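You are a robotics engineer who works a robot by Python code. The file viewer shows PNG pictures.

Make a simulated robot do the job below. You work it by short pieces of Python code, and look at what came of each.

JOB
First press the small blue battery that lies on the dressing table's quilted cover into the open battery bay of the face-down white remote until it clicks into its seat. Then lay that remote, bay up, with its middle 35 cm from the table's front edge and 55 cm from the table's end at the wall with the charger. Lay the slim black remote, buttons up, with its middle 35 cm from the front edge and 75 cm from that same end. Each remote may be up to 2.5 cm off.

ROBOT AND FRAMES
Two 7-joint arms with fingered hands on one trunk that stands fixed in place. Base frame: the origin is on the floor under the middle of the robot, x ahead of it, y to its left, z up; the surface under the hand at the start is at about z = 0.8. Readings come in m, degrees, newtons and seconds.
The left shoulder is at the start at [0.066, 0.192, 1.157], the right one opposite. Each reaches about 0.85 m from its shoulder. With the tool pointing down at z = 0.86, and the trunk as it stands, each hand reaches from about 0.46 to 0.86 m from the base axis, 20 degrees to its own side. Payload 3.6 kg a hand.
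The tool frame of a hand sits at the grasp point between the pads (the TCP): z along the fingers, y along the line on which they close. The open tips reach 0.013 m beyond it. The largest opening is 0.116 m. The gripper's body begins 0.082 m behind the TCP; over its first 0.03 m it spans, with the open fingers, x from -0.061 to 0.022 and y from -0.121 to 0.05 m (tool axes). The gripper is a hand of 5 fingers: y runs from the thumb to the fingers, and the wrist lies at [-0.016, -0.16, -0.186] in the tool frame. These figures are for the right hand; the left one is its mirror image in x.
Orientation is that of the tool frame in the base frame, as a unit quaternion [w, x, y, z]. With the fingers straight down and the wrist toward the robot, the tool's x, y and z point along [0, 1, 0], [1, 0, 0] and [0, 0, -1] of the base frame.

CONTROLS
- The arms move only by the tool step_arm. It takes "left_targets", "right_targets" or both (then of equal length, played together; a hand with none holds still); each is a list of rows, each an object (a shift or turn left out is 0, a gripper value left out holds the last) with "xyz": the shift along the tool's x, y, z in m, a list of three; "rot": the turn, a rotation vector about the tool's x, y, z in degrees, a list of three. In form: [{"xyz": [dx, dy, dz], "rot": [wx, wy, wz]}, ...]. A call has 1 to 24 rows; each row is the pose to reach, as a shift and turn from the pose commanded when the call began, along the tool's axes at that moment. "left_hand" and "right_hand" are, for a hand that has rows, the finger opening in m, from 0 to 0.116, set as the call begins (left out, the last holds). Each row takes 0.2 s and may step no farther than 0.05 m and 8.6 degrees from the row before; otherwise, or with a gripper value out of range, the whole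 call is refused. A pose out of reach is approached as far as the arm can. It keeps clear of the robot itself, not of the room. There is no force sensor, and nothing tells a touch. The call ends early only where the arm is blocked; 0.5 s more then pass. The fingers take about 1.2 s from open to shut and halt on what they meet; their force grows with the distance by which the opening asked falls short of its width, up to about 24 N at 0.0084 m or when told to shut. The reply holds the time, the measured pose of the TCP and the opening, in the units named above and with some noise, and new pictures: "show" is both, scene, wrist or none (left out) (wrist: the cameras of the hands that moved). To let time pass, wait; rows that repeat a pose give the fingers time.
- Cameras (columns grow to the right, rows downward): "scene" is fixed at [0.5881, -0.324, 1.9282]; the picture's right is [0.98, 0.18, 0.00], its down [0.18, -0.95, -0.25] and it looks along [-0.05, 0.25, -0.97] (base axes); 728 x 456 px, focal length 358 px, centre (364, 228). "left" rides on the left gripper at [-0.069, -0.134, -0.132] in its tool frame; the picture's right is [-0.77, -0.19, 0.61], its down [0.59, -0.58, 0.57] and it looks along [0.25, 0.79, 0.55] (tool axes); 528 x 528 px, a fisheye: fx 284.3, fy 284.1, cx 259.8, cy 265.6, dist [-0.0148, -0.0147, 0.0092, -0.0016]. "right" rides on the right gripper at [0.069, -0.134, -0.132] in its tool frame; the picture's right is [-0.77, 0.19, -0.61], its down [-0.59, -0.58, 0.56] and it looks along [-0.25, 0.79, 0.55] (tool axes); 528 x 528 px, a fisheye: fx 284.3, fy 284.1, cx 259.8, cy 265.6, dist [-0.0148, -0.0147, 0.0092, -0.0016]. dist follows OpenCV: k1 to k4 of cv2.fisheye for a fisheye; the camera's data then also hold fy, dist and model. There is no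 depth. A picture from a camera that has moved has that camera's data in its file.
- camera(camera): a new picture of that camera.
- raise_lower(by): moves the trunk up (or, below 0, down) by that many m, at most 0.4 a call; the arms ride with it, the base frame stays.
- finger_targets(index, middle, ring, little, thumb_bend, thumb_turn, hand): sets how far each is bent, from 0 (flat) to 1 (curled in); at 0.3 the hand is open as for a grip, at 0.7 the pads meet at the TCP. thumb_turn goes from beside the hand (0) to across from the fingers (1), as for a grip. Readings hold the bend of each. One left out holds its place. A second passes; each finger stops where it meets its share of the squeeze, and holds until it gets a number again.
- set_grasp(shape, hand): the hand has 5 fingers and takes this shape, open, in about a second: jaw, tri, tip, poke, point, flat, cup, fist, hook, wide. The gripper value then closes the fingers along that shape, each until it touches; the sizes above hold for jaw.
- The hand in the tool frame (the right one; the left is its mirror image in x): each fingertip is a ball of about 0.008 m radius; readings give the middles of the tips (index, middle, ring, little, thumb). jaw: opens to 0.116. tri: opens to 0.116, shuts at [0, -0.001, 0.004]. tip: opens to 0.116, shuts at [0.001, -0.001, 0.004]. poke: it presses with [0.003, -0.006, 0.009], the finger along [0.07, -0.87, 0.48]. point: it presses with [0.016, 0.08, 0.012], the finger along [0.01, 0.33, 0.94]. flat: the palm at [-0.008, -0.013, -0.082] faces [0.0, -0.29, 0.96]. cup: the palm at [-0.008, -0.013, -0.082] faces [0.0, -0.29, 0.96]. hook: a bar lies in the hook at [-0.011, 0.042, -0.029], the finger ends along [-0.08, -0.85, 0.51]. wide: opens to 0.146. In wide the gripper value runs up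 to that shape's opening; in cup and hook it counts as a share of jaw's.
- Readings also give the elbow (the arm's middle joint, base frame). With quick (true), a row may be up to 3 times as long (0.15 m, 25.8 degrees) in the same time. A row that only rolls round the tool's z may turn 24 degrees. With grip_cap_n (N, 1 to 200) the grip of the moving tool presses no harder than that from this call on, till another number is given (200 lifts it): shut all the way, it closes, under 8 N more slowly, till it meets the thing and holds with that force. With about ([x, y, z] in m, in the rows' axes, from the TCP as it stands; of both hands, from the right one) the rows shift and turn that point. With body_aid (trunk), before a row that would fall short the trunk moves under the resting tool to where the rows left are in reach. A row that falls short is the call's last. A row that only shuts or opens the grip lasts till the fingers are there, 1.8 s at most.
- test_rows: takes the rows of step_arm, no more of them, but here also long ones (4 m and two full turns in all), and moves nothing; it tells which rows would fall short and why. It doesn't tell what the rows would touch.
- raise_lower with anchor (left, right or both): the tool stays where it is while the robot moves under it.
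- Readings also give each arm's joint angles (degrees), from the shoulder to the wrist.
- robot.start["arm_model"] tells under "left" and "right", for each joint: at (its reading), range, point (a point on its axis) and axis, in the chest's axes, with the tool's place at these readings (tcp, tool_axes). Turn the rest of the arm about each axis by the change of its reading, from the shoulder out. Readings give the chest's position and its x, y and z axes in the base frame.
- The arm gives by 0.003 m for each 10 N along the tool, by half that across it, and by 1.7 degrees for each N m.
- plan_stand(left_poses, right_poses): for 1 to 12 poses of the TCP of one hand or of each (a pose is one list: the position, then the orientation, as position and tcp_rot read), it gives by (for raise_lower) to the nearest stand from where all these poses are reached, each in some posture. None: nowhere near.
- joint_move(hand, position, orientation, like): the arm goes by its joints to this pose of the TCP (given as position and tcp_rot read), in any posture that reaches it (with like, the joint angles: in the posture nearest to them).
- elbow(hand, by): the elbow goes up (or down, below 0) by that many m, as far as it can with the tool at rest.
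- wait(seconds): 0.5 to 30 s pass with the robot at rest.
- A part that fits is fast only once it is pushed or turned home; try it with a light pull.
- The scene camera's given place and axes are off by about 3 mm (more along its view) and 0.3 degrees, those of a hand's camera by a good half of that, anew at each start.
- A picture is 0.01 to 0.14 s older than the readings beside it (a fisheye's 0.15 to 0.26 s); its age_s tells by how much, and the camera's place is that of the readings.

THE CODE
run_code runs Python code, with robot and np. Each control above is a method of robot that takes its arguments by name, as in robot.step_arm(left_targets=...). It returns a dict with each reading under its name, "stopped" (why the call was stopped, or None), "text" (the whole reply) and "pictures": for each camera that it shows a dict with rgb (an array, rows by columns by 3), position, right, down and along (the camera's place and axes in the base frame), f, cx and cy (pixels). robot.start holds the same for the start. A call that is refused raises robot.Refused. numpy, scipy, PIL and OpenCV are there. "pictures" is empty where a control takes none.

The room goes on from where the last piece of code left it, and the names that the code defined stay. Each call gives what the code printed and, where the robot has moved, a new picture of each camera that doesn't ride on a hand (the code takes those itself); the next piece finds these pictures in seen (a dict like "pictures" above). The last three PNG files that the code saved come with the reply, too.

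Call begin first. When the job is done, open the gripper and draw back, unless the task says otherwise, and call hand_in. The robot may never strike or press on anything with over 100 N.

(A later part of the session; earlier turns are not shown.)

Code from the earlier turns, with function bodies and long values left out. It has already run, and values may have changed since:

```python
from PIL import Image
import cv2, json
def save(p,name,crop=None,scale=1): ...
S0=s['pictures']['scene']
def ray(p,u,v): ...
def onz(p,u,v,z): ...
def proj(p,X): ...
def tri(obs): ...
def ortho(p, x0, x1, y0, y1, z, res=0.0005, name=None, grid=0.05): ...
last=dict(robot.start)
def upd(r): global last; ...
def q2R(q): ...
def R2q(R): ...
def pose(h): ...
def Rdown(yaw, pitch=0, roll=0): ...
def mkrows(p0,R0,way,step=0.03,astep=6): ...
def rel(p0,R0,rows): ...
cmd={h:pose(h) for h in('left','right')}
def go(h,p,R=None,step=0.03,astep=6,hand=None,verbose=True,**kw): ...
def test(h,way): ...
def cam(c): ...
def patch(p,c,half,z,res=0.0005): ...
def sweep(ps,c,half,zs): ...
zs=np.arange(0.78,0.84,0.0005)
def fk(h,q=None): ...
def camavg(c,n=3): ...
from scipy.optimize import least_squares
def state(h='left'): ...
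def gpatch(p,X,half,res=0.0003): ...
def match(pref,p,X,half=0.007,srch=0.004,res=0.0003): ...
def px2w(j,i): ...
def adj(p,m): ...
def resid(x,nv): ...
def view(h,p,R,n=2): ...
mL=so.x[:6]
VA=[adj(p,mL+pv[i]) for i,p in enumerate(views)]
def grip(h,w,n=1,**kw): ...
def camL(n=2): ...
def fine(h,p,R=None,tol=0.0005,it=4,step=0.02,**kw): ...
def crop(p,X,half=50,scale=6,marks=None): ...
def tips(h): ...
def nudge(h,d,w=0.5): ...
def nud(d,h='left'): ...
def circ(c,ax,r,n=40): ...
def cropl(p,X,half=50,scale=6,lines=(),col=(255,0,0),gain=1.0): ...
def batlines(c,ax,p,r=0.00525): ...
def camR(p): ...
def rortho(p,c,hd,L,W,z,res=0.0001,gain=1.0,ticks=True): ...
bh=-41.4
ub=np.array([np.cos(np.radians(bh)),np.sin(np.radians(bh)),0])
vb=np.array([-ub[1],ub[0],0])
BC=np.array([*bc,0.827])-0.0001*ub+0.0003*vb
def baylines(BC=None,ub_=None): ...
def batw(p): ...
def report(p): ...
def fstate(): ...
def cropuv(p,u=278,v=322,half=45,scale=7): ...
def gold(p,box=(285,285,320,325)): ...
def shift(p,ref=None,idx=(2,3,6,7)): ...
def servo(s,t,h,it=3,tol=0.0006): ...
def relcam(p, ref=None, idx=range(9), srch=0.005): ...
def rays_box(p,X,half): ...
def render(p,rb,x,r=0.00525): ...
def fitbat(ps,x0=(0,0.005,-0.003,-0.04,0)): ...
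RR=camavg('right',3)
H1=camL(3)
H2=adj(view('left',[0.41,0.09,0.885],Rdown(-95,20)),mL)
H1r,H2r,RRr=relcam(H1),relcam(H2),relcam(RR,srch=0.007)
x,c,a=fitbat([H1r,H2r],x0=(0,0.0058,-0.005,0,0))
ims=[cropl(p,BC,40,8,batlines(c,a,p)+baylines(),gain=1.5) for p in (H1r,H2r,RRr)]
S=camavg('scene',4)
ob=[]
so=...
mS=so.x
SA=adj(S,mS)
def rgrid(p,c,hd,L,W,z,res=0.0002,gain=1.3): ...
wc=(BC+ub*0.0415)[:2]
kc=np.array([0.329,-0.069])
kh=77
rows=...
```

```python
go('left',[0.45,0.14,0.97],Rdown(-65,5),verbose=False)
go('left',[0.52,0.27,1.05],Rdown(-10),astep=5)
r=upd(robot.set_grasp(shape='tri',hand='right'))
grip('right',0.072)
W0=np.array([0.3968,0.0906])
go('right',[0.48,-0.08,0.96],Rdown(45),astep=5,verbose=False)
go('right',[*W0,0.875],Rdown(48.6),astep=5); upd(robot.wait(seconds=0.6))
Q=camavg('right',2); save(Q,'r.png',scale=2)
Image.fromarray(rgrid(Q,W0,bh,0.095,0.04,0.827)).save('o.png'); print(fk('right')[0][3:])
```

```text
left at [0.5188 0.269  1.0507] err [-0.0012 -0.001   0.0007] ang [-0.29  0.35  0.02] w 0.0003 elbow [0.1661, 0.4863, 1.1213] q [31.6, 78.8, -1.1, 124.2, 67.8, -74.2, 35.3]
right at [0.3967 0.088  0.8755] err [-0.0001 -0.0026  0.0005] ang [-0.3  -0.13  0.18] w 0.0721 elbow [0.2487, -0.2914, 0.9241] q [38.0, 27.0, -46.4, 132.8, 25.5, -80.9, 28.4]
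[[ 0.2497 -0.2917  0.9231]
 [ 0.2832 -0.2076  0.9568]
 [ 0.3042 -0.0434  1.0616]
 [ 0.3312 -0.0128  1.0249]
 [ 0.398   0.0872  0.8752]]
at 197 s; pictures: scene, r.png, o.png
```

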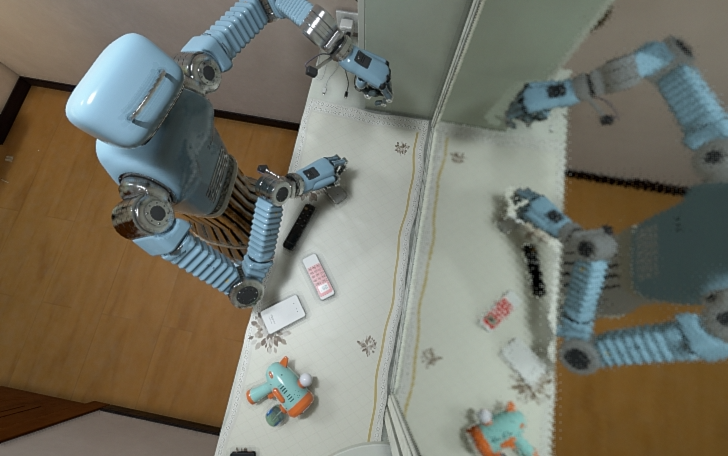

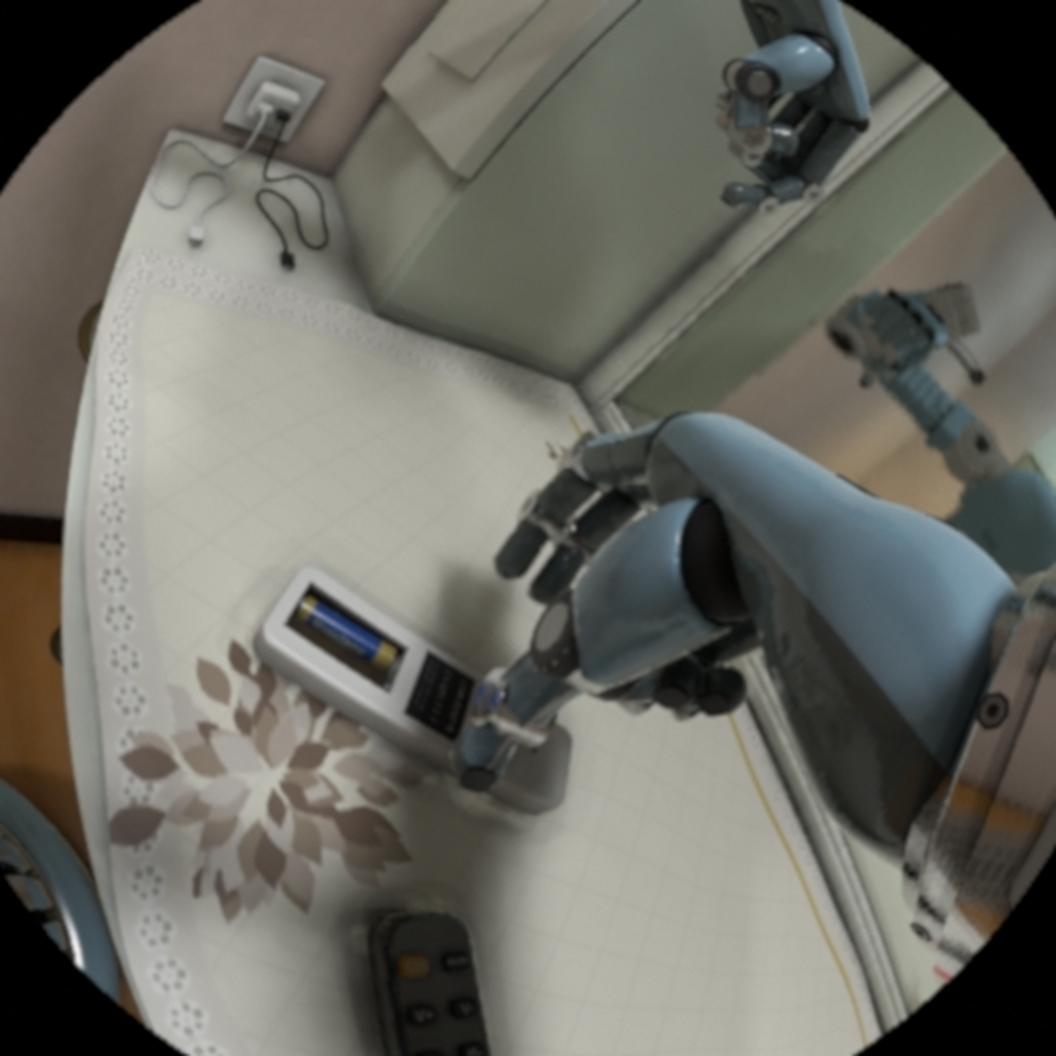

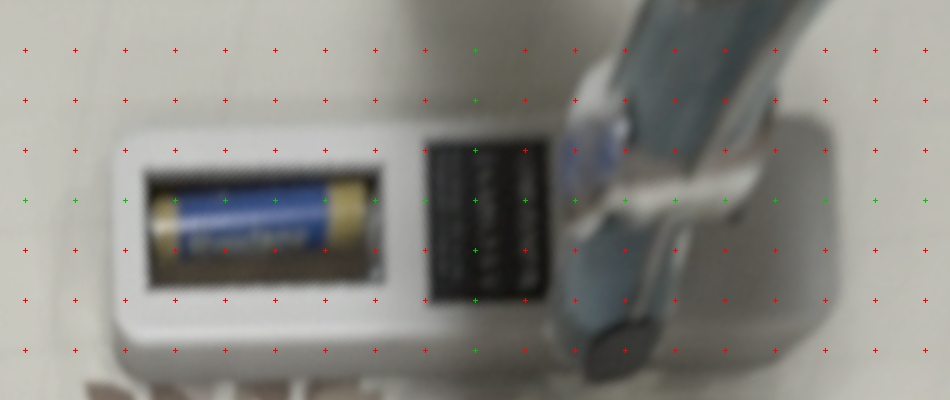

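```python
print('corner',tri([(Q,86-0.25,64.5-0.25),(SA,290+277/8-0.5,257/8-0.5)]))
r=upd(robot.elbow(hand='right',by=0.06)); print(last['right_elbow'],last['right_position'],last['right_joint angles'])
W1=W0-vb[:2]*0.002+ub[:2]*0.0
go('right',[*W1,0.84],Rdown(49.6),step=0.012,verbose=False)
go('right',[*W1,0.8195],Rdown(49.6),step=0.005); upd(robot.wait(seconds=0.6)); print(tips('right'))
Q=camavg('right',2); Image.fromarray(cropl(Q,np.array([*W1,0.82]),110,4,gain=1.4)).save('a.png')
```

```text
corner (array([0.2522, 0.6971, 0.799 ]), [0.001301536729810062, 0.001301536729809938])
[0.2921, -0.3178, 0.9817] [0.3969, 0.0882, 0.8753] [49.3, 36.2, -57.5, 133.3, 27.2, -73.8, 43.0]
right at [0.3947 0.0882 0.8181] err [-0.0008 -0.0009 -0.0014] ang [-0.25 -0.03  0.27] w 0.0721 elbow [0.2652, -0.3277, 0.9532] q [43.3, 35.9, -61.7, 127.7, 20.9, -65.4, 39.8]
[[0.4166 0.1277 0.8131]
 [0.4296 0.1142 0.814 ]
 [0.3981 0.0518 0.8709]
 [0.404  0.0432 0.8786]
 [0.3654 0.054  0.8135]]
at 200 s; pictures: scene, a.png
```

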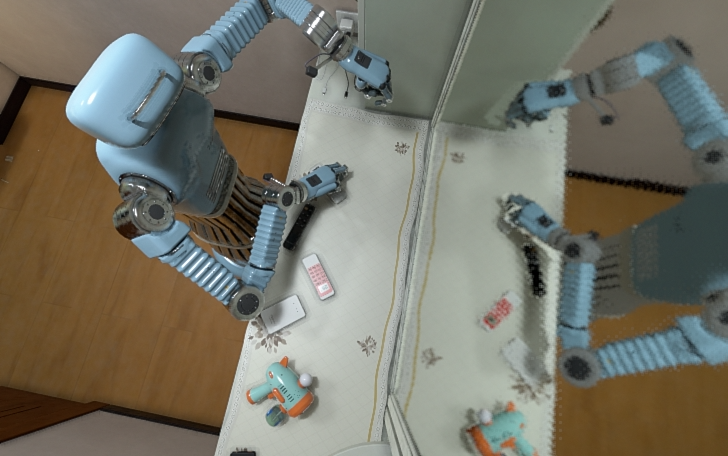

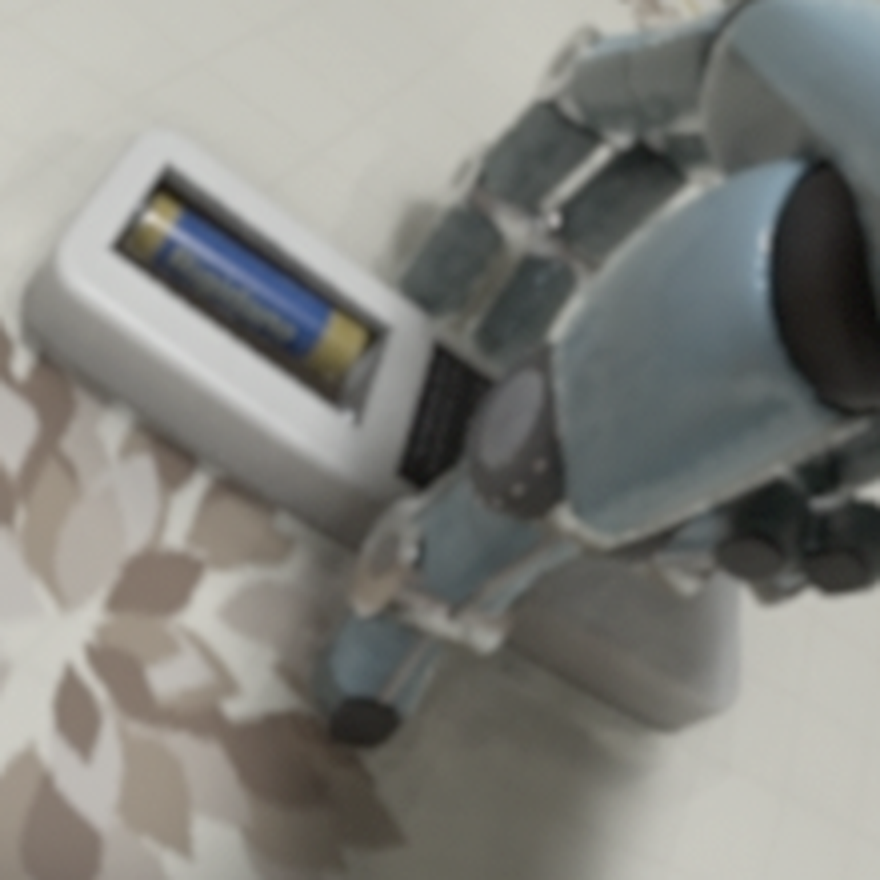

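```python
def fs(h='right'): print('t',last['time'],'w',last[h+'_width'],last[h+'_bend'],np.array(last[h+'_fingertips'])[[0,1,4]].tolist())
grip('right',0.05,grip_cap_n=7); fs()
grip('right',0.034,grip_cap_n=7); upd(robot.wait(seconds=1.0)); fs()
Q1=camavg('right',2)
go('right',cmd['right'][0]+[0,0,0.01],step=0.003); upd(robot.wait(seconds=1.5)); fs()
Q2=camavg('right',2)
def cr(p,u=210,v=300,half=120,scale=3): return cropuv(p,u,v,half,scale)
Image.fromarray(np.hstack([cr(Q1),cr(Q2)])).save('a.png')
```

```text
t 201.2 w 0.0521 [0.52, 0.52, 0.98, 0.99, 0.52, 1.0] [[0.0093, 0.0347, 0.0053], [-0.0094, 0.0338, 0.004], [-0.0002, -0.0345, 0.0051]]
t 203.1 w 0.0467 [0.54, 0.54, 1.0, 1.0, 0.53, 1.0] [[0.0105, 0.0301, 0.0047], [-0.01, 0.0295, 0.0041], [0.0, -0.0299, 0.0045]]
right at [0.3941 0.0879 0.8285] err [-0.0014 -0.0012 -0.001 ] ang [-0.25 -0.03  0.27] w 0.0467 elbow [0.2729, -0.3255, 0.9608] q [44.7, 36.3, -61.5, 128.9, 22.0, -66.6, 40.8]
t 205.8 w 0.0467 [0.54, 0.54, 1.0, 1.0, 0.53, 1.0] [[0.0105, 0.0301, 0.0047], [-0.01, 0.0295, 0.0041], [0.0, -0.0299, 0.0045]]
at 206 s; pictures: scene, a.png
```

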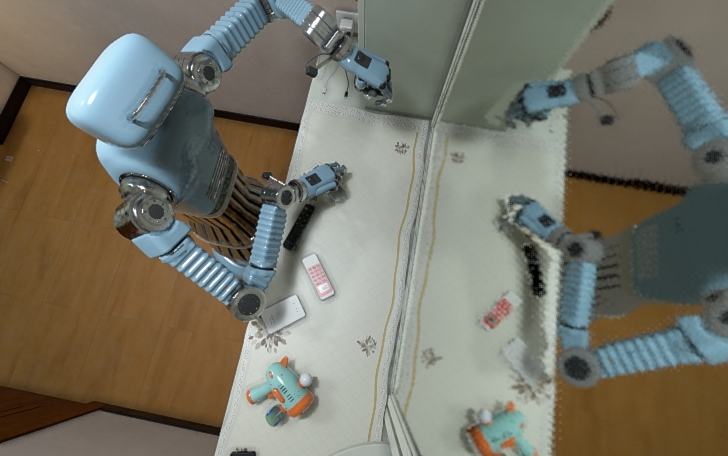

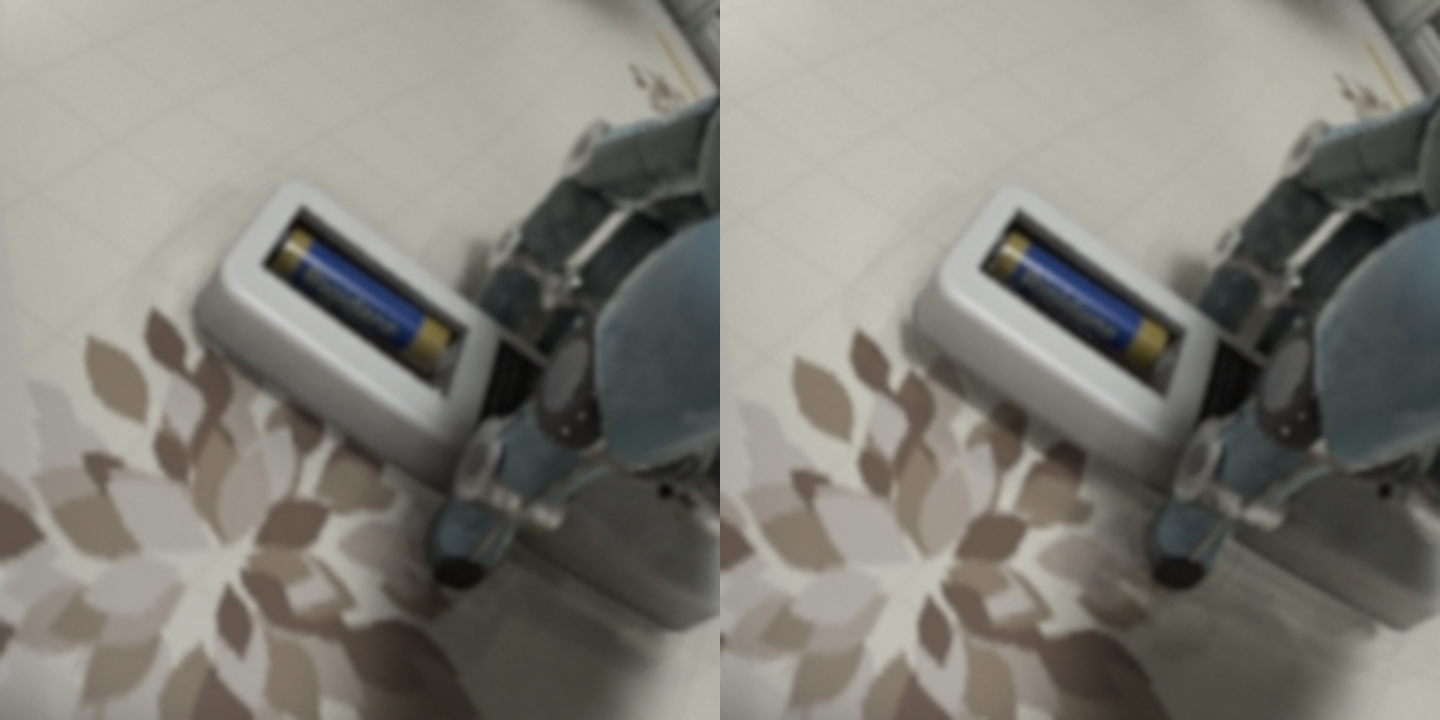

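```python
go('right',cmd['right'][0]+[0,0,0.015],step=0.005,verbose=False)
go('right',[0.52,0.13,0.85],Rdown(70),step=0.012,astep=3); upd(robot.wait(seconds=0.5)); Q3=camavg('right',2); fs()
go('right',[0.52,0.13,0.86],Rdown(70,-18),step=0.012,astep=3); upd(robot.wait(seconds=1.5)); Q4=camavg('right',2); fs()
go('right',[0.52,0.13,0.85],Rdown(70),step=0.012,astep=3)
Image.fromarray(np.hstack([cr(Q2,210,280,55,6),cr(Q3,210,280,55,6),cr(Q4,210,280,55,6)])).save('a.png')
```

```text
right at [0.5211 0.131  0.8493] err [ 0.0011  0.001  -0.0007] ang [0.   0.   0.19] w 0.0467 elbow [0.3473, -0.283, 1.0454] q [66.3, 33.7, -63.5, 92.5, 70.1, -42.4, -3.5]
t 210.2 w 0.0467 [0.54, 0.54, 1.0, 1.0, 0.53, 1.0] [[0.0105, 0.0301, 0.0047], [-0.01, 0.0295, 0.0041], [0.0, -0.0299, 0.0045]]
right at [0.5215 0.1293 0.8603] err [ 0.0015 -0.0007  0.0003] ang [ 0.1  -0.03  0.18] w 0.0467 elbow [0.3132, -0.3207, 1.0095] q [56.1, 38.2, -60.8, 96.3, 76.1, -23.1, -16.7]
t 213.5 w 0.0467 [0.54, 0.54, 1.0, 1.0, 0.53, 1.0] [[0.0105, 0.0301, 0.0047], [-0.01, 0.0295, 0.0041], [0.0, -0.0299, 0.0045]]
right at [0.5203 0.13   0.8492] err [ 0.0003  0.     -0.0008] ang [-0.27 -0.19  0.08] w 0.0466 elbow [0.3471, -0.287, 1.0432] q [66.5, 34.1, -63.9, 93.4, 69.2, -42.4, -2.3]
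at 215 s; pictures: scene, a.png
```

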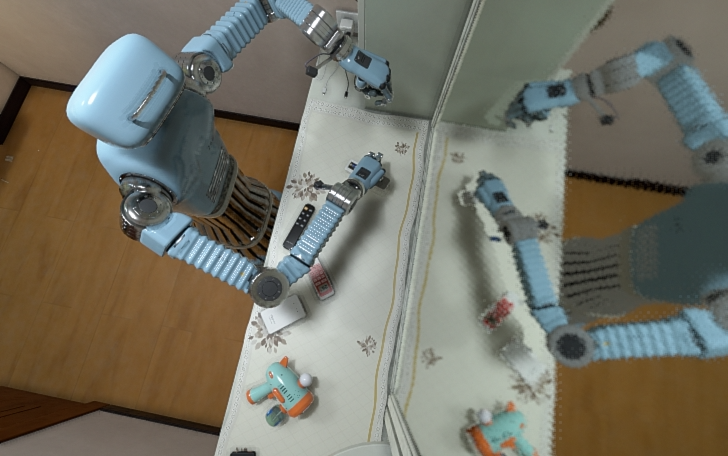

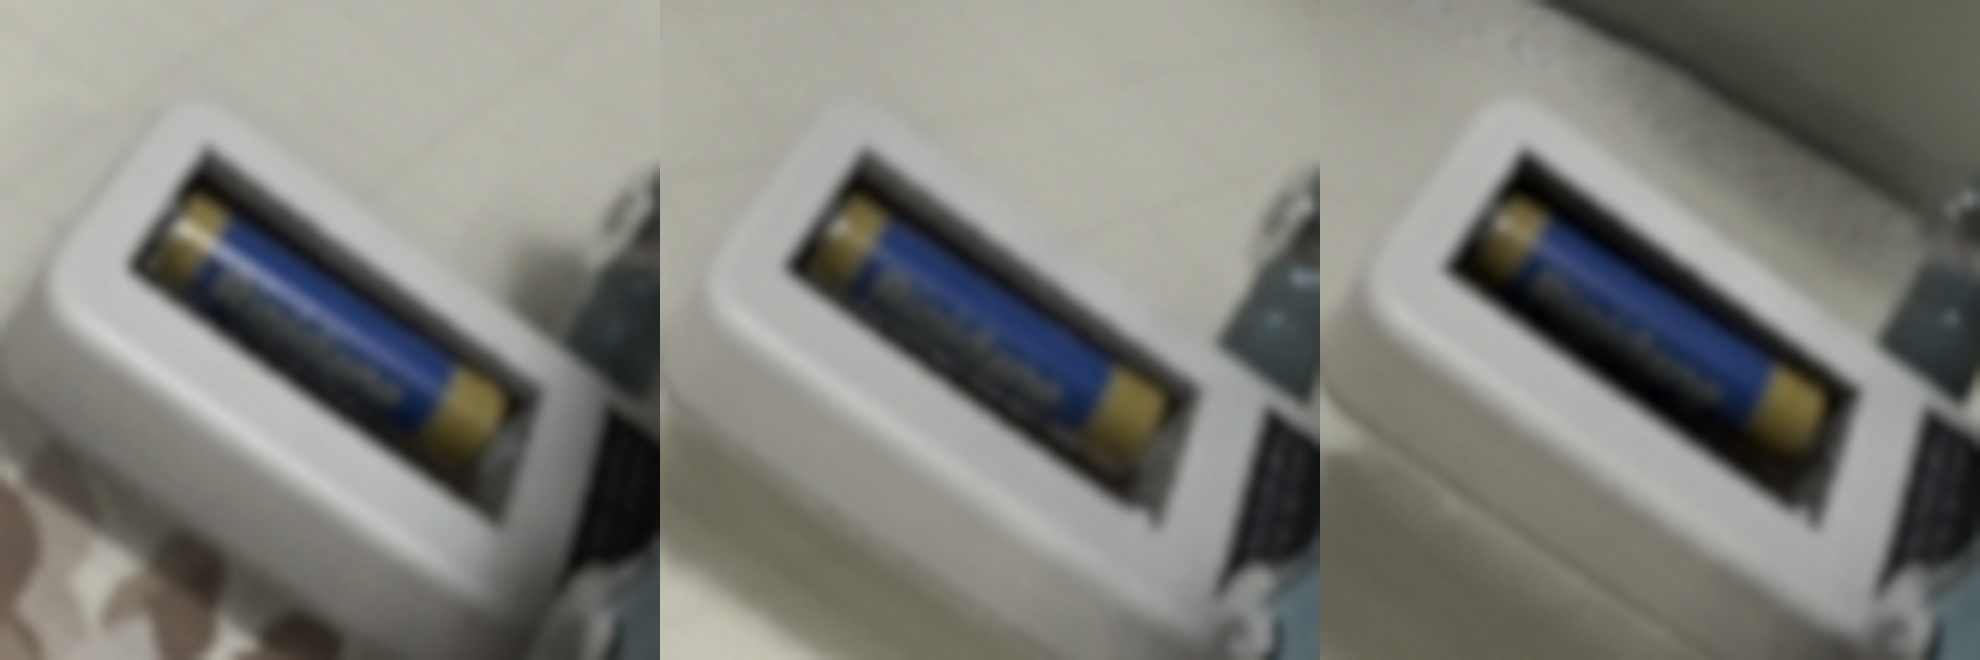

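```python
Rw=Rdown(88); Wt=np.array([0.600,0.1475])
r=test('right',[([*Wt,0.845],Rw),([*Wt,0.818],Rw),([*Wt,0.90],Rw)])
if 'every row is in reach' in r['text']:
    go('right',[*Wt,0.84],Rw,step=0.01,astep=3); print(fk('right')[0][3:])
    go('right',[*Wt,0.823],step=0.004); upd(robot.wait(seconds=0.5))
    Q=camavg('right',2); save(Q,'r.png',scale=2)
    for i in range(3): p=nud([0,0,-0.0015],'right')
```

```text
every row is in reach
right fingertips at the last pose, as now bent (base frame): [[0.59, 0.178, 0.894], [0.61, 0.177, 0.895], [0.624, 0.121, 0.964], [0.636, 0.119, 0.971], [0.598, 0.117, 0.894]]
right at [0.6    0.1476 0.8398] err [ 0.      0.0001 -0.0002] ang [ 0.12  0.11 -0.18] w 0.0466 elbow [0.3679, -0.1691, 1.0598] q [74.9, 14.4, -53.6, 42.8, 103.4, -58.3, -63.4]
[[ 0.3694 -0.1699  1.0594]
 [ 0.4567 -0.1338  1.0393]
 [ 0.6104 -0.013   1.0261]
 [ 0.6119  0.0278  0.9894]
 [ 0.6     0.148   0.8402]]
right at [0.5994 0.1479 0.8233] err [-0.0006  0.0004  0.0003] ang [ 0.    0.11 -0.18] w 0.0466 elbow [0.3653, -0.1674, 1.0545] q [73.8, 13.1, -53.3, 40.6, 103.1, -57.8, -65.7]
cmd [0.6    0.1475 0.8215] meas-cmd [-0.0017  0.0001  0.001 ] cam-cmd [-0.0025 -0.0002  0.0003] along [ 0.2774  0.7848 -0.5542] tipz [0.0047 0.0041 0.0045] [0.54, 0.54, 1.0, 1.0, 0.53, 1.0] 0.0466
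cmd [0.6    0.1475 0.82  ] meas-cmd [-0.0017 -0.0001 -0.0008] cam-cmd [-0.002   0.0009  0.0007] along [ 0.2758  0.7846 -0.5552] tipz [0.0047 0.0041 0.0045] [0.54, 0.54, 1.0, 1.0, 0.53, 1.0] 0.0466
cmd [0.6    0.1475 0.8185] meas-cmd [-0.0012 -0.0007 -0.0006] cam-cmd [-0.0026 -0.0001  0.0015] along [ 0.2755  0.7857 -0.5539] tipz [0.0047 0.0041 0.0045] [0.54, 0.55, 1.0, 1.0, 0.53, 1.0] 0.0466
at 223 s; pictures: scene, r.png
```

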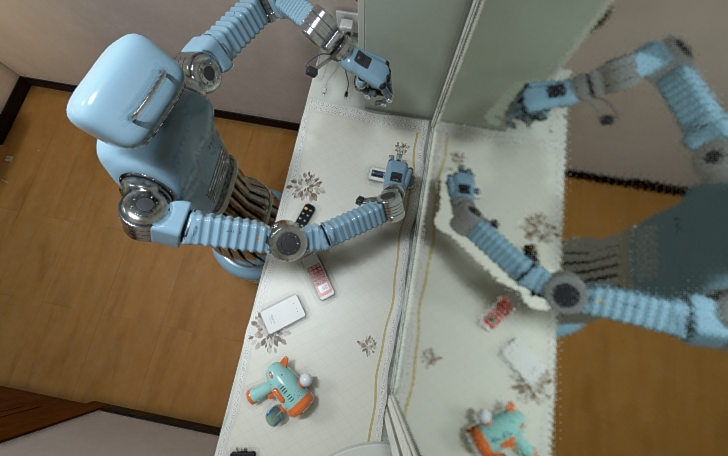

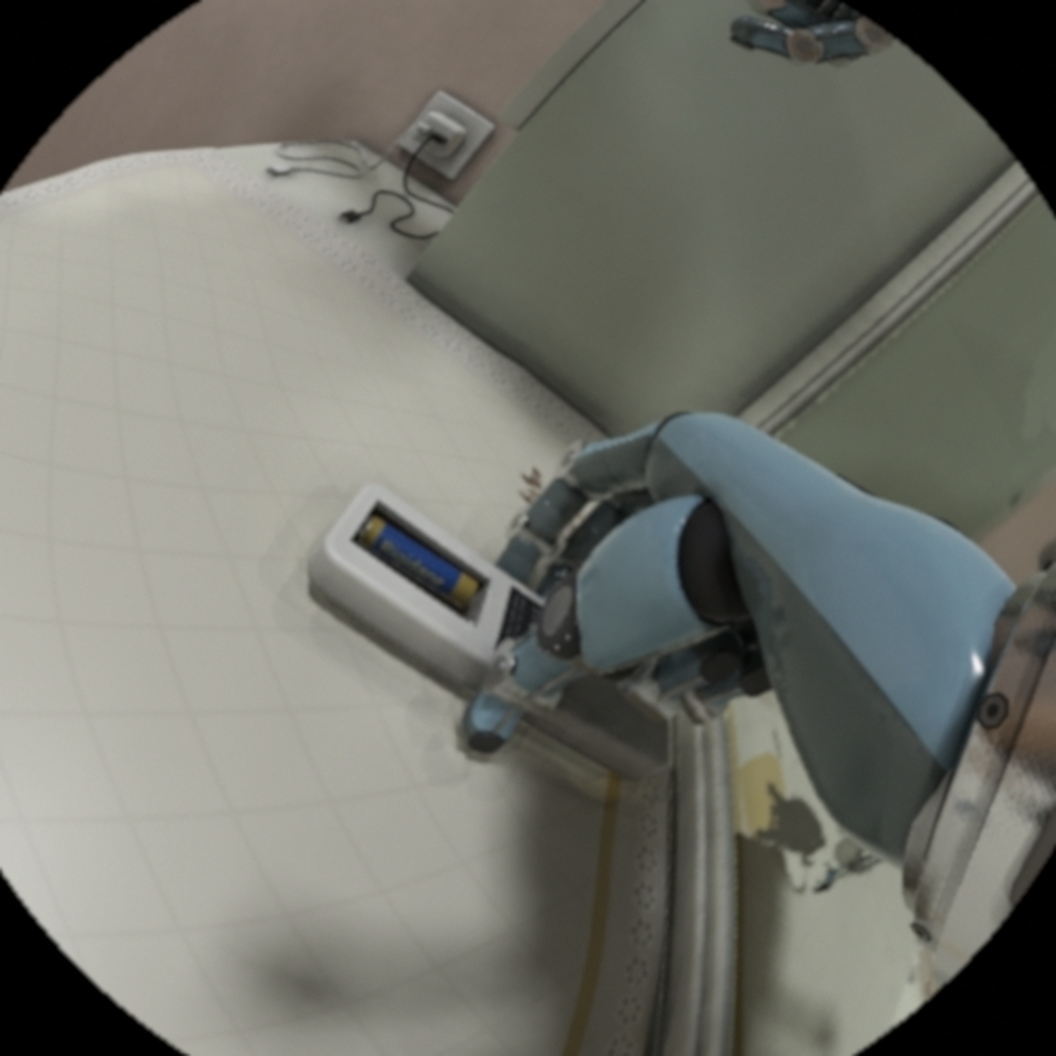

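```python
p=nud([0,0,-0.0007],'right')
grip('right',0.056); grip('right',0.068); upd(robot.wait(seconds=0.5)); fs()
go('right',cmd['right'][0]+[0,0,0.06],step=0.008)
upd(robot.wait(seconds=0.5)); Q=camavg('right',2)
go('right',[0.48,-0.02,0.92],Rdown(100),step=0.02)
upd(robot.wait(seconds=0.5)); S=adj(camavg('scene',3),mS)
Image.fromarray(np.hstack([ortho(S,0.48,0.72,0.03,0.27,0.827,0.0004),ortho(Q,0.48,0.72,0.03,0.27,0.827,0.0004)])).save('o.png')
K0=np.array([0.3275,-0.0666])
test('right',[([0.42,-0.06,0.91],Rdown(130)),([*K0,0.88],Rdown(164.4)),([*K0,0.818],Rdown(164.4)),([*K0,0.86],Rdown(164.4)),([0.45,-0.05,0.86],Rdown(125)),([0.6,-0.053,0.85],Rw),([0.6,-0.053,0.818],Rw)])
```

```text
cmd [0.6    0.1475 0.8178] meas-cmd [-0.0012 -0.0007  0.0001] cam-cmd [-0.0026  0.      0.0022] along [ 0.2754  0.7856 -0.554 ] tipz [0.0047 0.0041 0.0045] [0.54, 0.55, 1.0, 1.0, 0.53, 1.0] 0.0466
t 226.4 w 0.0686 [0.47, 0.47, 0.95, 0.96, 0.46, 1.0] [[0.0093, 0.0411, 0.0051], [-0.0094, 0.0404, 0.0041], [-0.0004, -0.0434, 0.0052]]
right at [0.5983 0.1475 0.8766] err [-0.0017  0.     -0.0012] ang [ 0.    0.11 -0.29] w 0.0685 elbow [0.3739, -0.1842, 1.0769] q [77.2, 17.8, -54.8, 48.6, 104.1, -59.0, -57.7]
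right at [ 0.4779 -0.0193  0.9212] err [-0.0021  0.0007  0.0012] ang [-0.24  0.09 -0.02] w 0.0685 elbow [0.3127, -0.3736, 1.0775] q [62.1, 51.5, -48.3, 94.2, 112.1, -67.9, -55.9]
every row is in reach
right fingertips at the last pose, as now bent (base frame): [[0.591, -0.012, 0.813], [0.611, -0.013, 0.814], [0.623, -0.08, 0.869], [0.635, -0.084, 0.878], [0.598, -0.096, 0.813]]
at 232 s; pictures: scene, o.png
```

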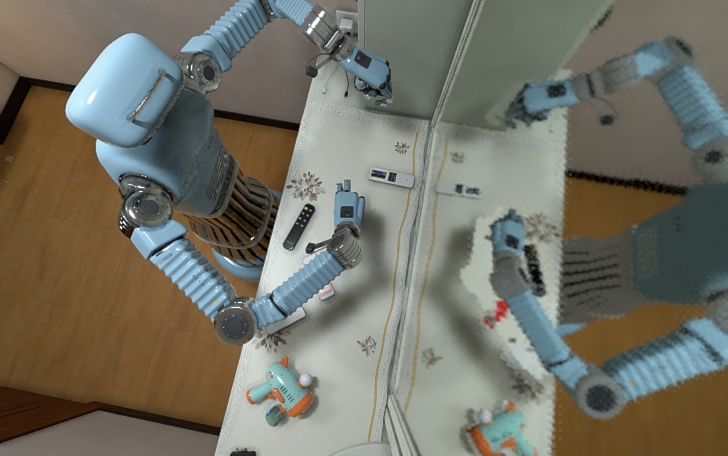

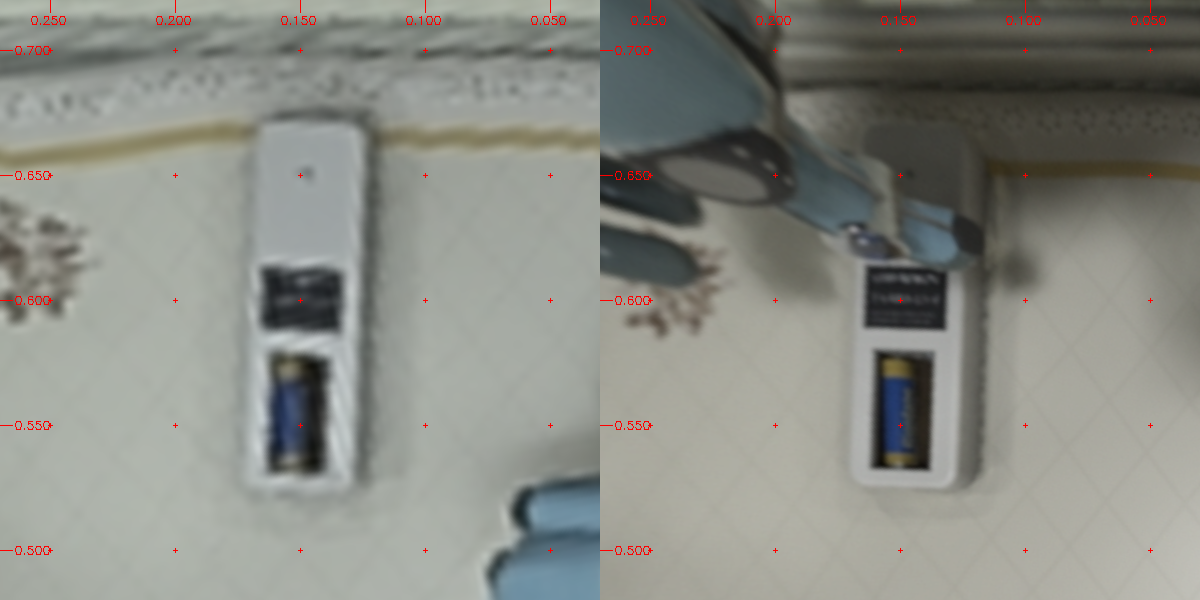

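```python
grip('right',0.062)
go('right',[0.42,-0.06,0.91],Rdown(130),astep=5,verbose=False)
go('right',[*K0,0.87],Rdown(164.4),astep=4,step=0.015); upd(robot.wait(seconds=0.6)); print(fk('right')[0][3:])
Q=camavg('right',2); save(Q,'r.png',scale=2)
Image.fromarray(rgrid(Q,K0,74.4,0.095,0.04,0.823)).save('o.png')
```

```text
right at [ 0.3282 -0.0677  0.8702] err [ 0.0007 -0.0011  0.0002] ang [-0.02 -0.16 -0.18] w 0.0624 elbow [0.3242, -0.3361, 1.0506] q [62.0, 43.5, -56.8, 98.7, 116.8, -101.4, -95.8]
[[ 0.3264 -0.3375  1.0508]
 [ 0.3941 -0.2687  1.0459]
 [ 0.4863 -0.0963  1.0574]
 [ 0.4471 -0.0852  1.0205]
 [ 0.3283 -0.0685  0.8707]]
at 238 s; pictures: scene, r.png, o.png
```

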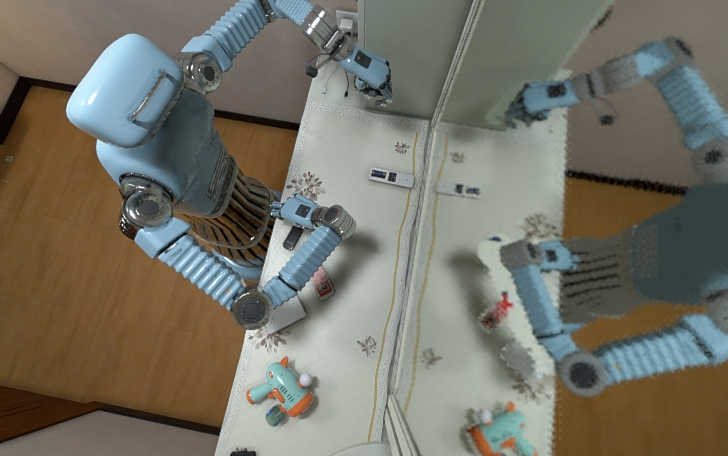

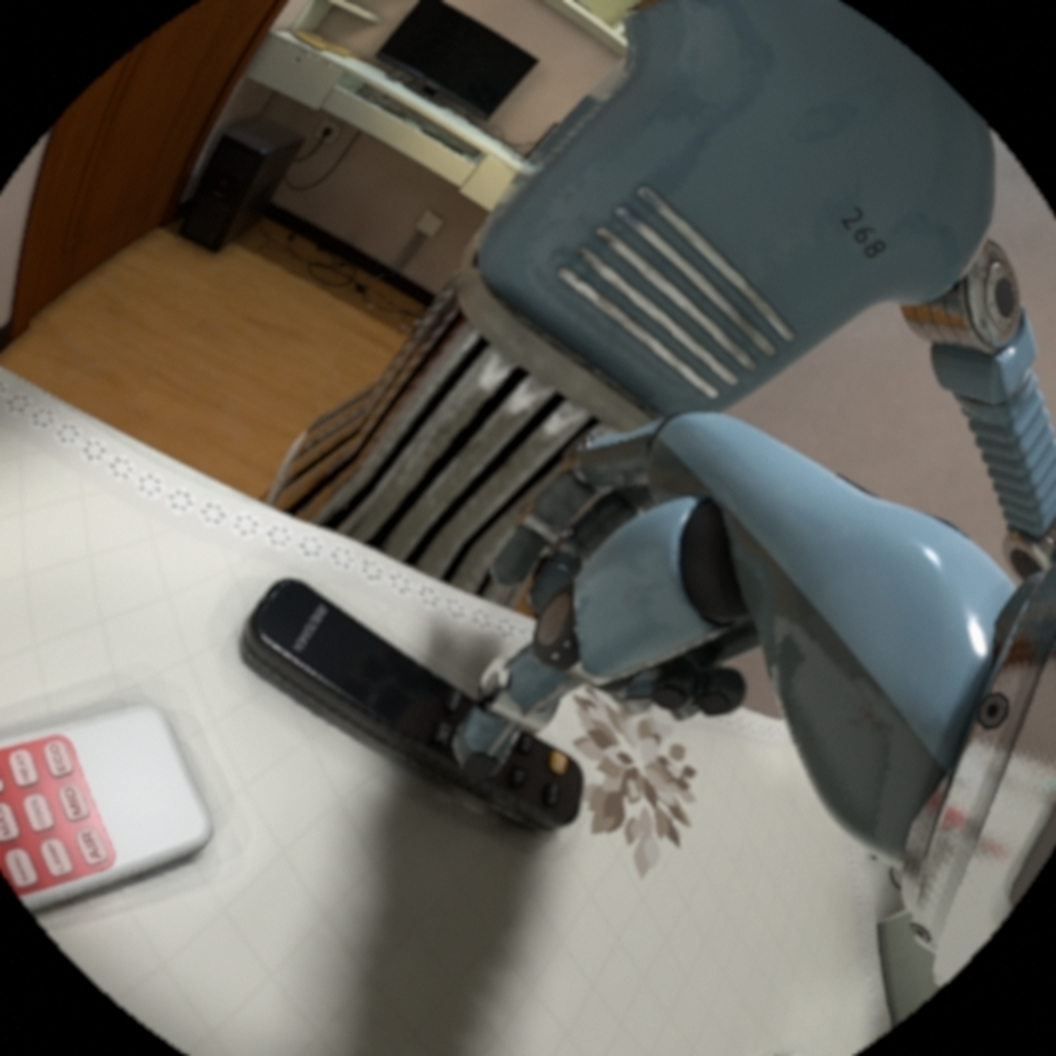

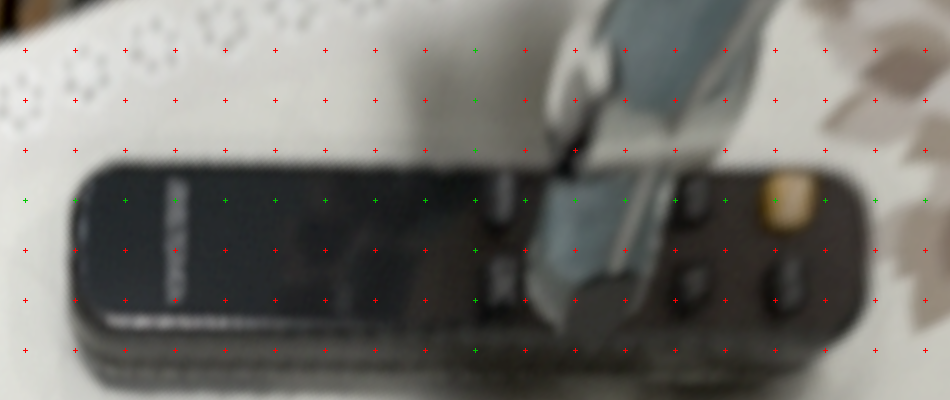

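```python
def orange(p,X):
    u,v=proj(p,X)[0].round().astype(int); h=16
    a=np.asarray(p['rgb'],float)[v-h:v+h,u-h:u+h]; w=np.clip(a[...,0]-a[...,2]-35,0,None)
    yy,xx=np.mgrid[v-h:v+h,u-h:u+h]; return np.array([(w*xx).sum(),(w*yy).sum()])/w.sum()
Xo=np.array([0.3385,-0.006,0.8235])
ob=[(p,*orange(p,Xo)) for p in (VA[0],VA[1],VA[2],VA[3],VA[4],VA[6])]
Xo,res=tri(ob); print(Xo,res)
print('right cam sees button at',onz(Q,*orange(Q,Xo),Xo[2]))
for X in ([0.32,0.06,0.8063],[0.275,-0.12,0.808],[0.275,-0.16,0.808]):
    X=np.array(X); uv,sc=match(VA[4] if X[1]>0 else VA[3],Q,X,half=0.02 if X[1]>0 else 0.012,srch=0.008 if X[1]<0 else 0.012,res=0.0005)
    if uv is not None: print(X,sc,onz(Q,*uv,X[2])-X)
Image.fromarray(np.vstack([rgrid(p,K0,74.4,0.095,0.03,0.8225) for p in (VA[3],VA[8],VA[1],Q)])).save('o.png')
```

```text
[ 0.3444 -0.0093  0.8245] [0.00013385124163761952, 7.462511139617642e-05, 0.00022916157761529188, 2.70876702492224e-05, 0.00011728162465052653, 0.000242967751813145]
right cam sees button at [ 0.3445 -0.008   0.8245]
[0.32   0.06   0.8063] 0.9757343 [0.0016 0.0001 0.    ]
[ 0.275 -0.12   0.808] 0.7701857 [0.0002 0.0023 0.    ]
[ 0.275 -0.16   0.808] 0.8726815 [0.     0.0024 0.    ]
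at 238 s; pictures: o.png
```

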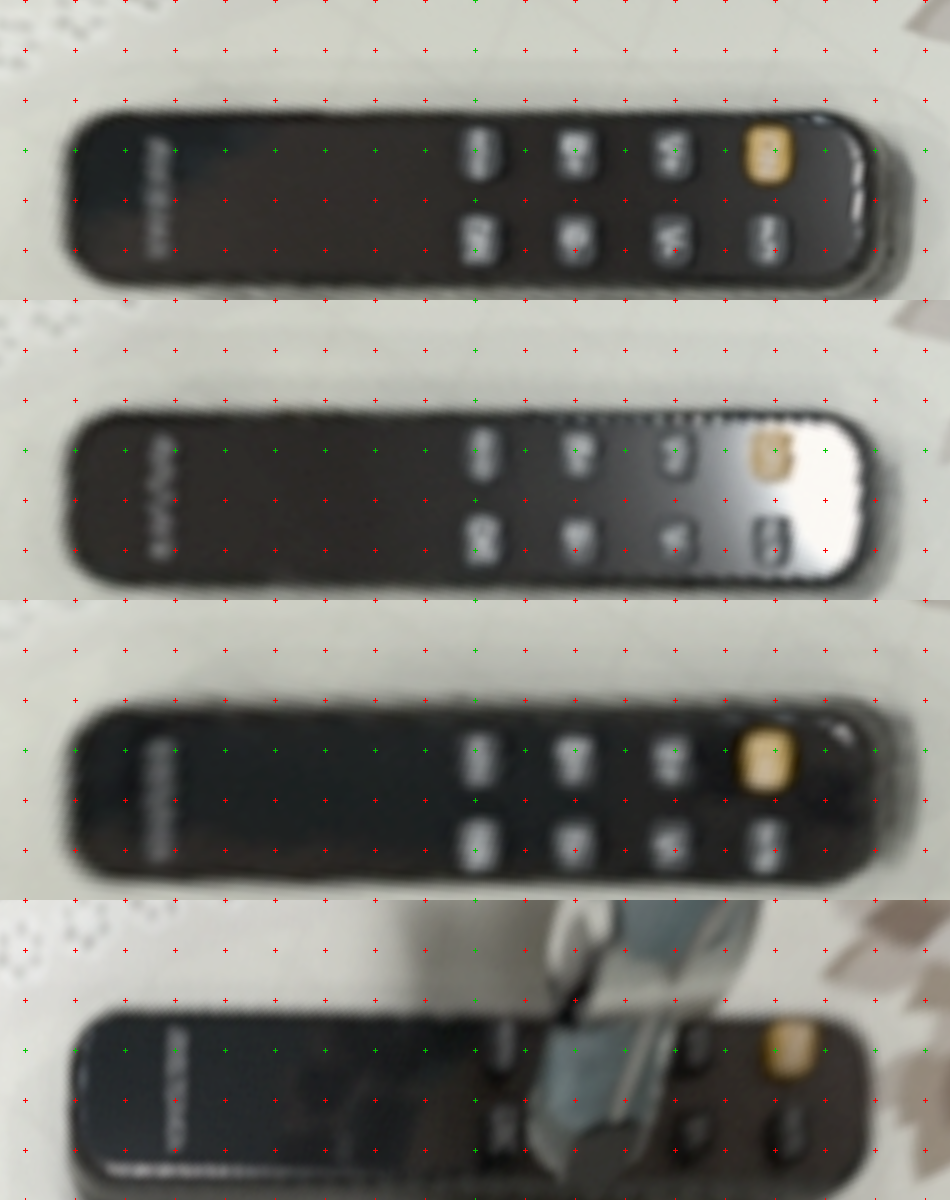

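```python
K0=np.array([0.3364,-0.070])
go('right',[*K0,0.845],Rdown(164.4),step=0.01,verbose=False)
go('right',[*K0,0.8195],step=0.005); upd(robot.wait(seconds=0.6)); print(tips('right')); fs()
Q=camavg('right',2); Image.fromarray(cropl(Q,np.array([*K0,0.82]),110,4,gain=1.6)).save('a.png')
```

```text
right at [ 0.3349 -0.0711  0.8198] err [-0.0015 -0.0011  0.0003] ang [-0.14  0.18  0.23] w 0.0624 elbow [0.3219, -0.3281, 1.0307] q [58.8, 40.6, -59.4, 92.1, 111.3, -100.9, -102.6]
[[ 0.2947 -0.0694  0.8156]
 [ 0.2997 -0.0511  0.8161]
 [ 0.3669 -0.0528  0.8707]
 [ 0.3725 -0.0429  0.8793]
 [ 0.373  -0.0815  0.8151]]
t 241.6 w 0.0624 [0.48, 0.49, 0.95, 0.96, 0.49, 1.0] [[0.009, 0.0391, 0.0046], [-0.01, 0.0391, 0.004], [-0.0001, -0.0396, 0.005]]
at 242 s; pictures: scene, a.png
```

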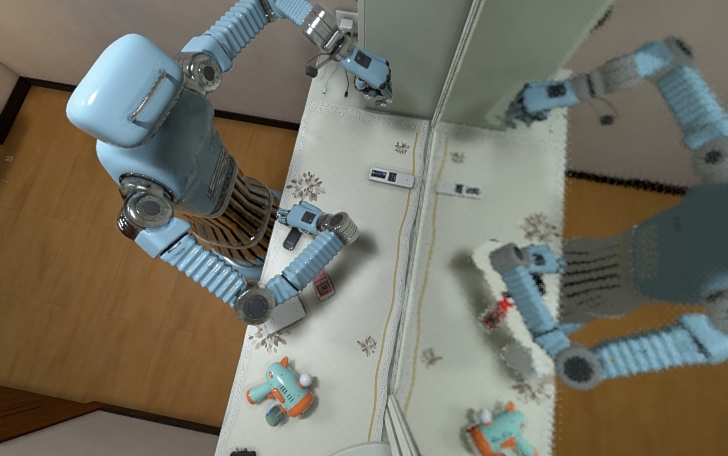

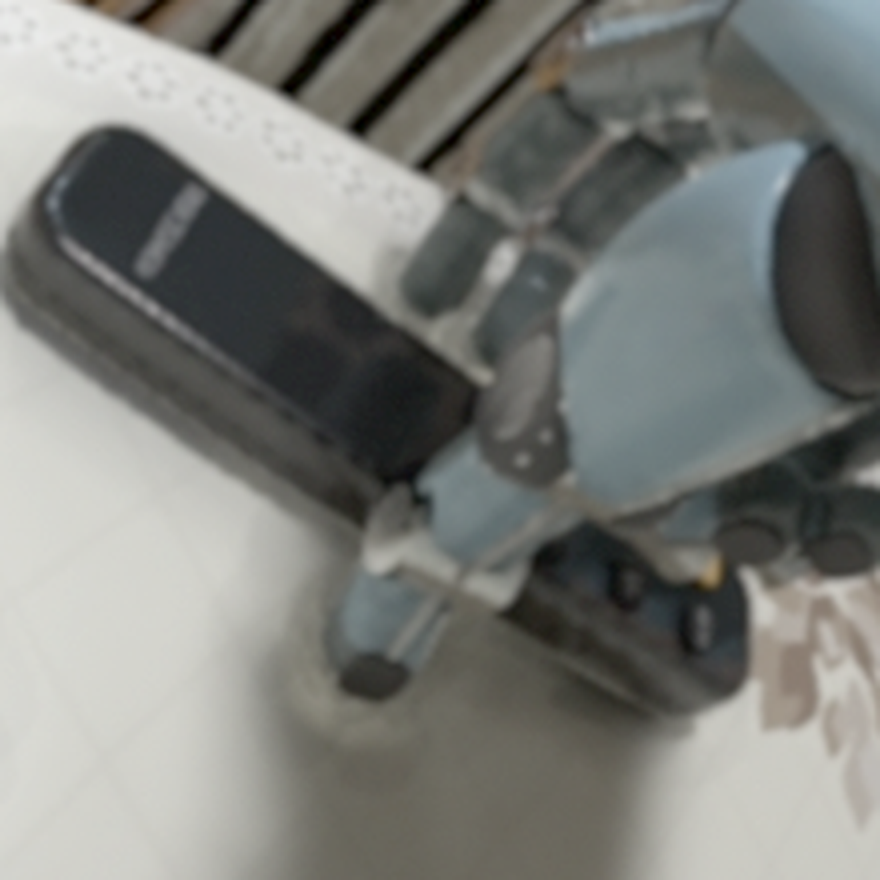

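```python
p=nud([0,0,-0.001],'right'); zg=cmd['right'][0][2]; camg=p['position'][2]
grip('right',0.042,grip_cap_n=6); fs()
grip('right',0.026,grip_cap_n=6); upd(robot.wait(seconds=1.0)); fs()
Q1=camavg('right',2)
go('right',cmd['right'][0]+[0,0,0.01],step=0.003); upd(robot.wait(seconds=1.0)); fs()
Q2=camavg('right',2); upd(robot.wait(seconds=2.0)); fs(); Q3=camavg('right',2)
Image.fromarray(np.hstack([cr(q,240,310,120,2) for q in (Q1,Q2,Q3)])).resize((1920,640),Image.LANCZOS).save('a.png')
```

```text
cmd [ 0.3364 -0.07    0.8185] meas-cmd [-0.0002 -0.001   0.0001] cam-cmd [-0.0021 -0.001   0.0014] along [-0.7024  0.448  -0.5531] tipz [0.0046 0.004  0.005 ] [0.48, 0.49, 0.95, 0.96, 0.49, 1.0] 0.0624
t 243.7 w 0.0436 [0.55, 0.55, 0.98, 0.99, 0.54, 1.0] [[0.0091, 0.0295, 0.0052], [-0.0101, 0.0291, 0.0036], [0.0, -0.0284, 0.0049]]
t 245.5 w 0.0353 [0.57, 0.57, 1.0, 1.0, 0.58, 1.0] [[0.0101, 0.0259, 0.0052], [-0.0097, 0.0259, 0.0051], [-0.0009, -0.0262, 0.0042]]
right at [ 0.335  -0.0712  0.8285] err [-0.0014 -0.0012  0.    ] ang [-0.07  0.09  0.23] w 0.0353 elbow [0.3231, -0.3283, 1.0305] q [59.4, 41.0, -58.7, 93.0, 112.1, -101.3, -101.5]
t 248.2 w 0.0353 [0.57, 0.57, 1.0, 1.0, 0.59, 1.0] [[0.009, 0.0273, 0.005], [-0.0097, 0.0259, 0.0051], [-0.0002, -0.0243, 0.0044]]
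t 250.2 w 0.0353 [0.57, 0.57, 1.0, 1.0, 0.59, 1.0] [[0.009, 0.0273, 0.005], [-0.0097, 0.0259, 0.0051], [-0.0002, -0.0243, 0.0044]]
at 250 s; pictures: scene, a.png
```

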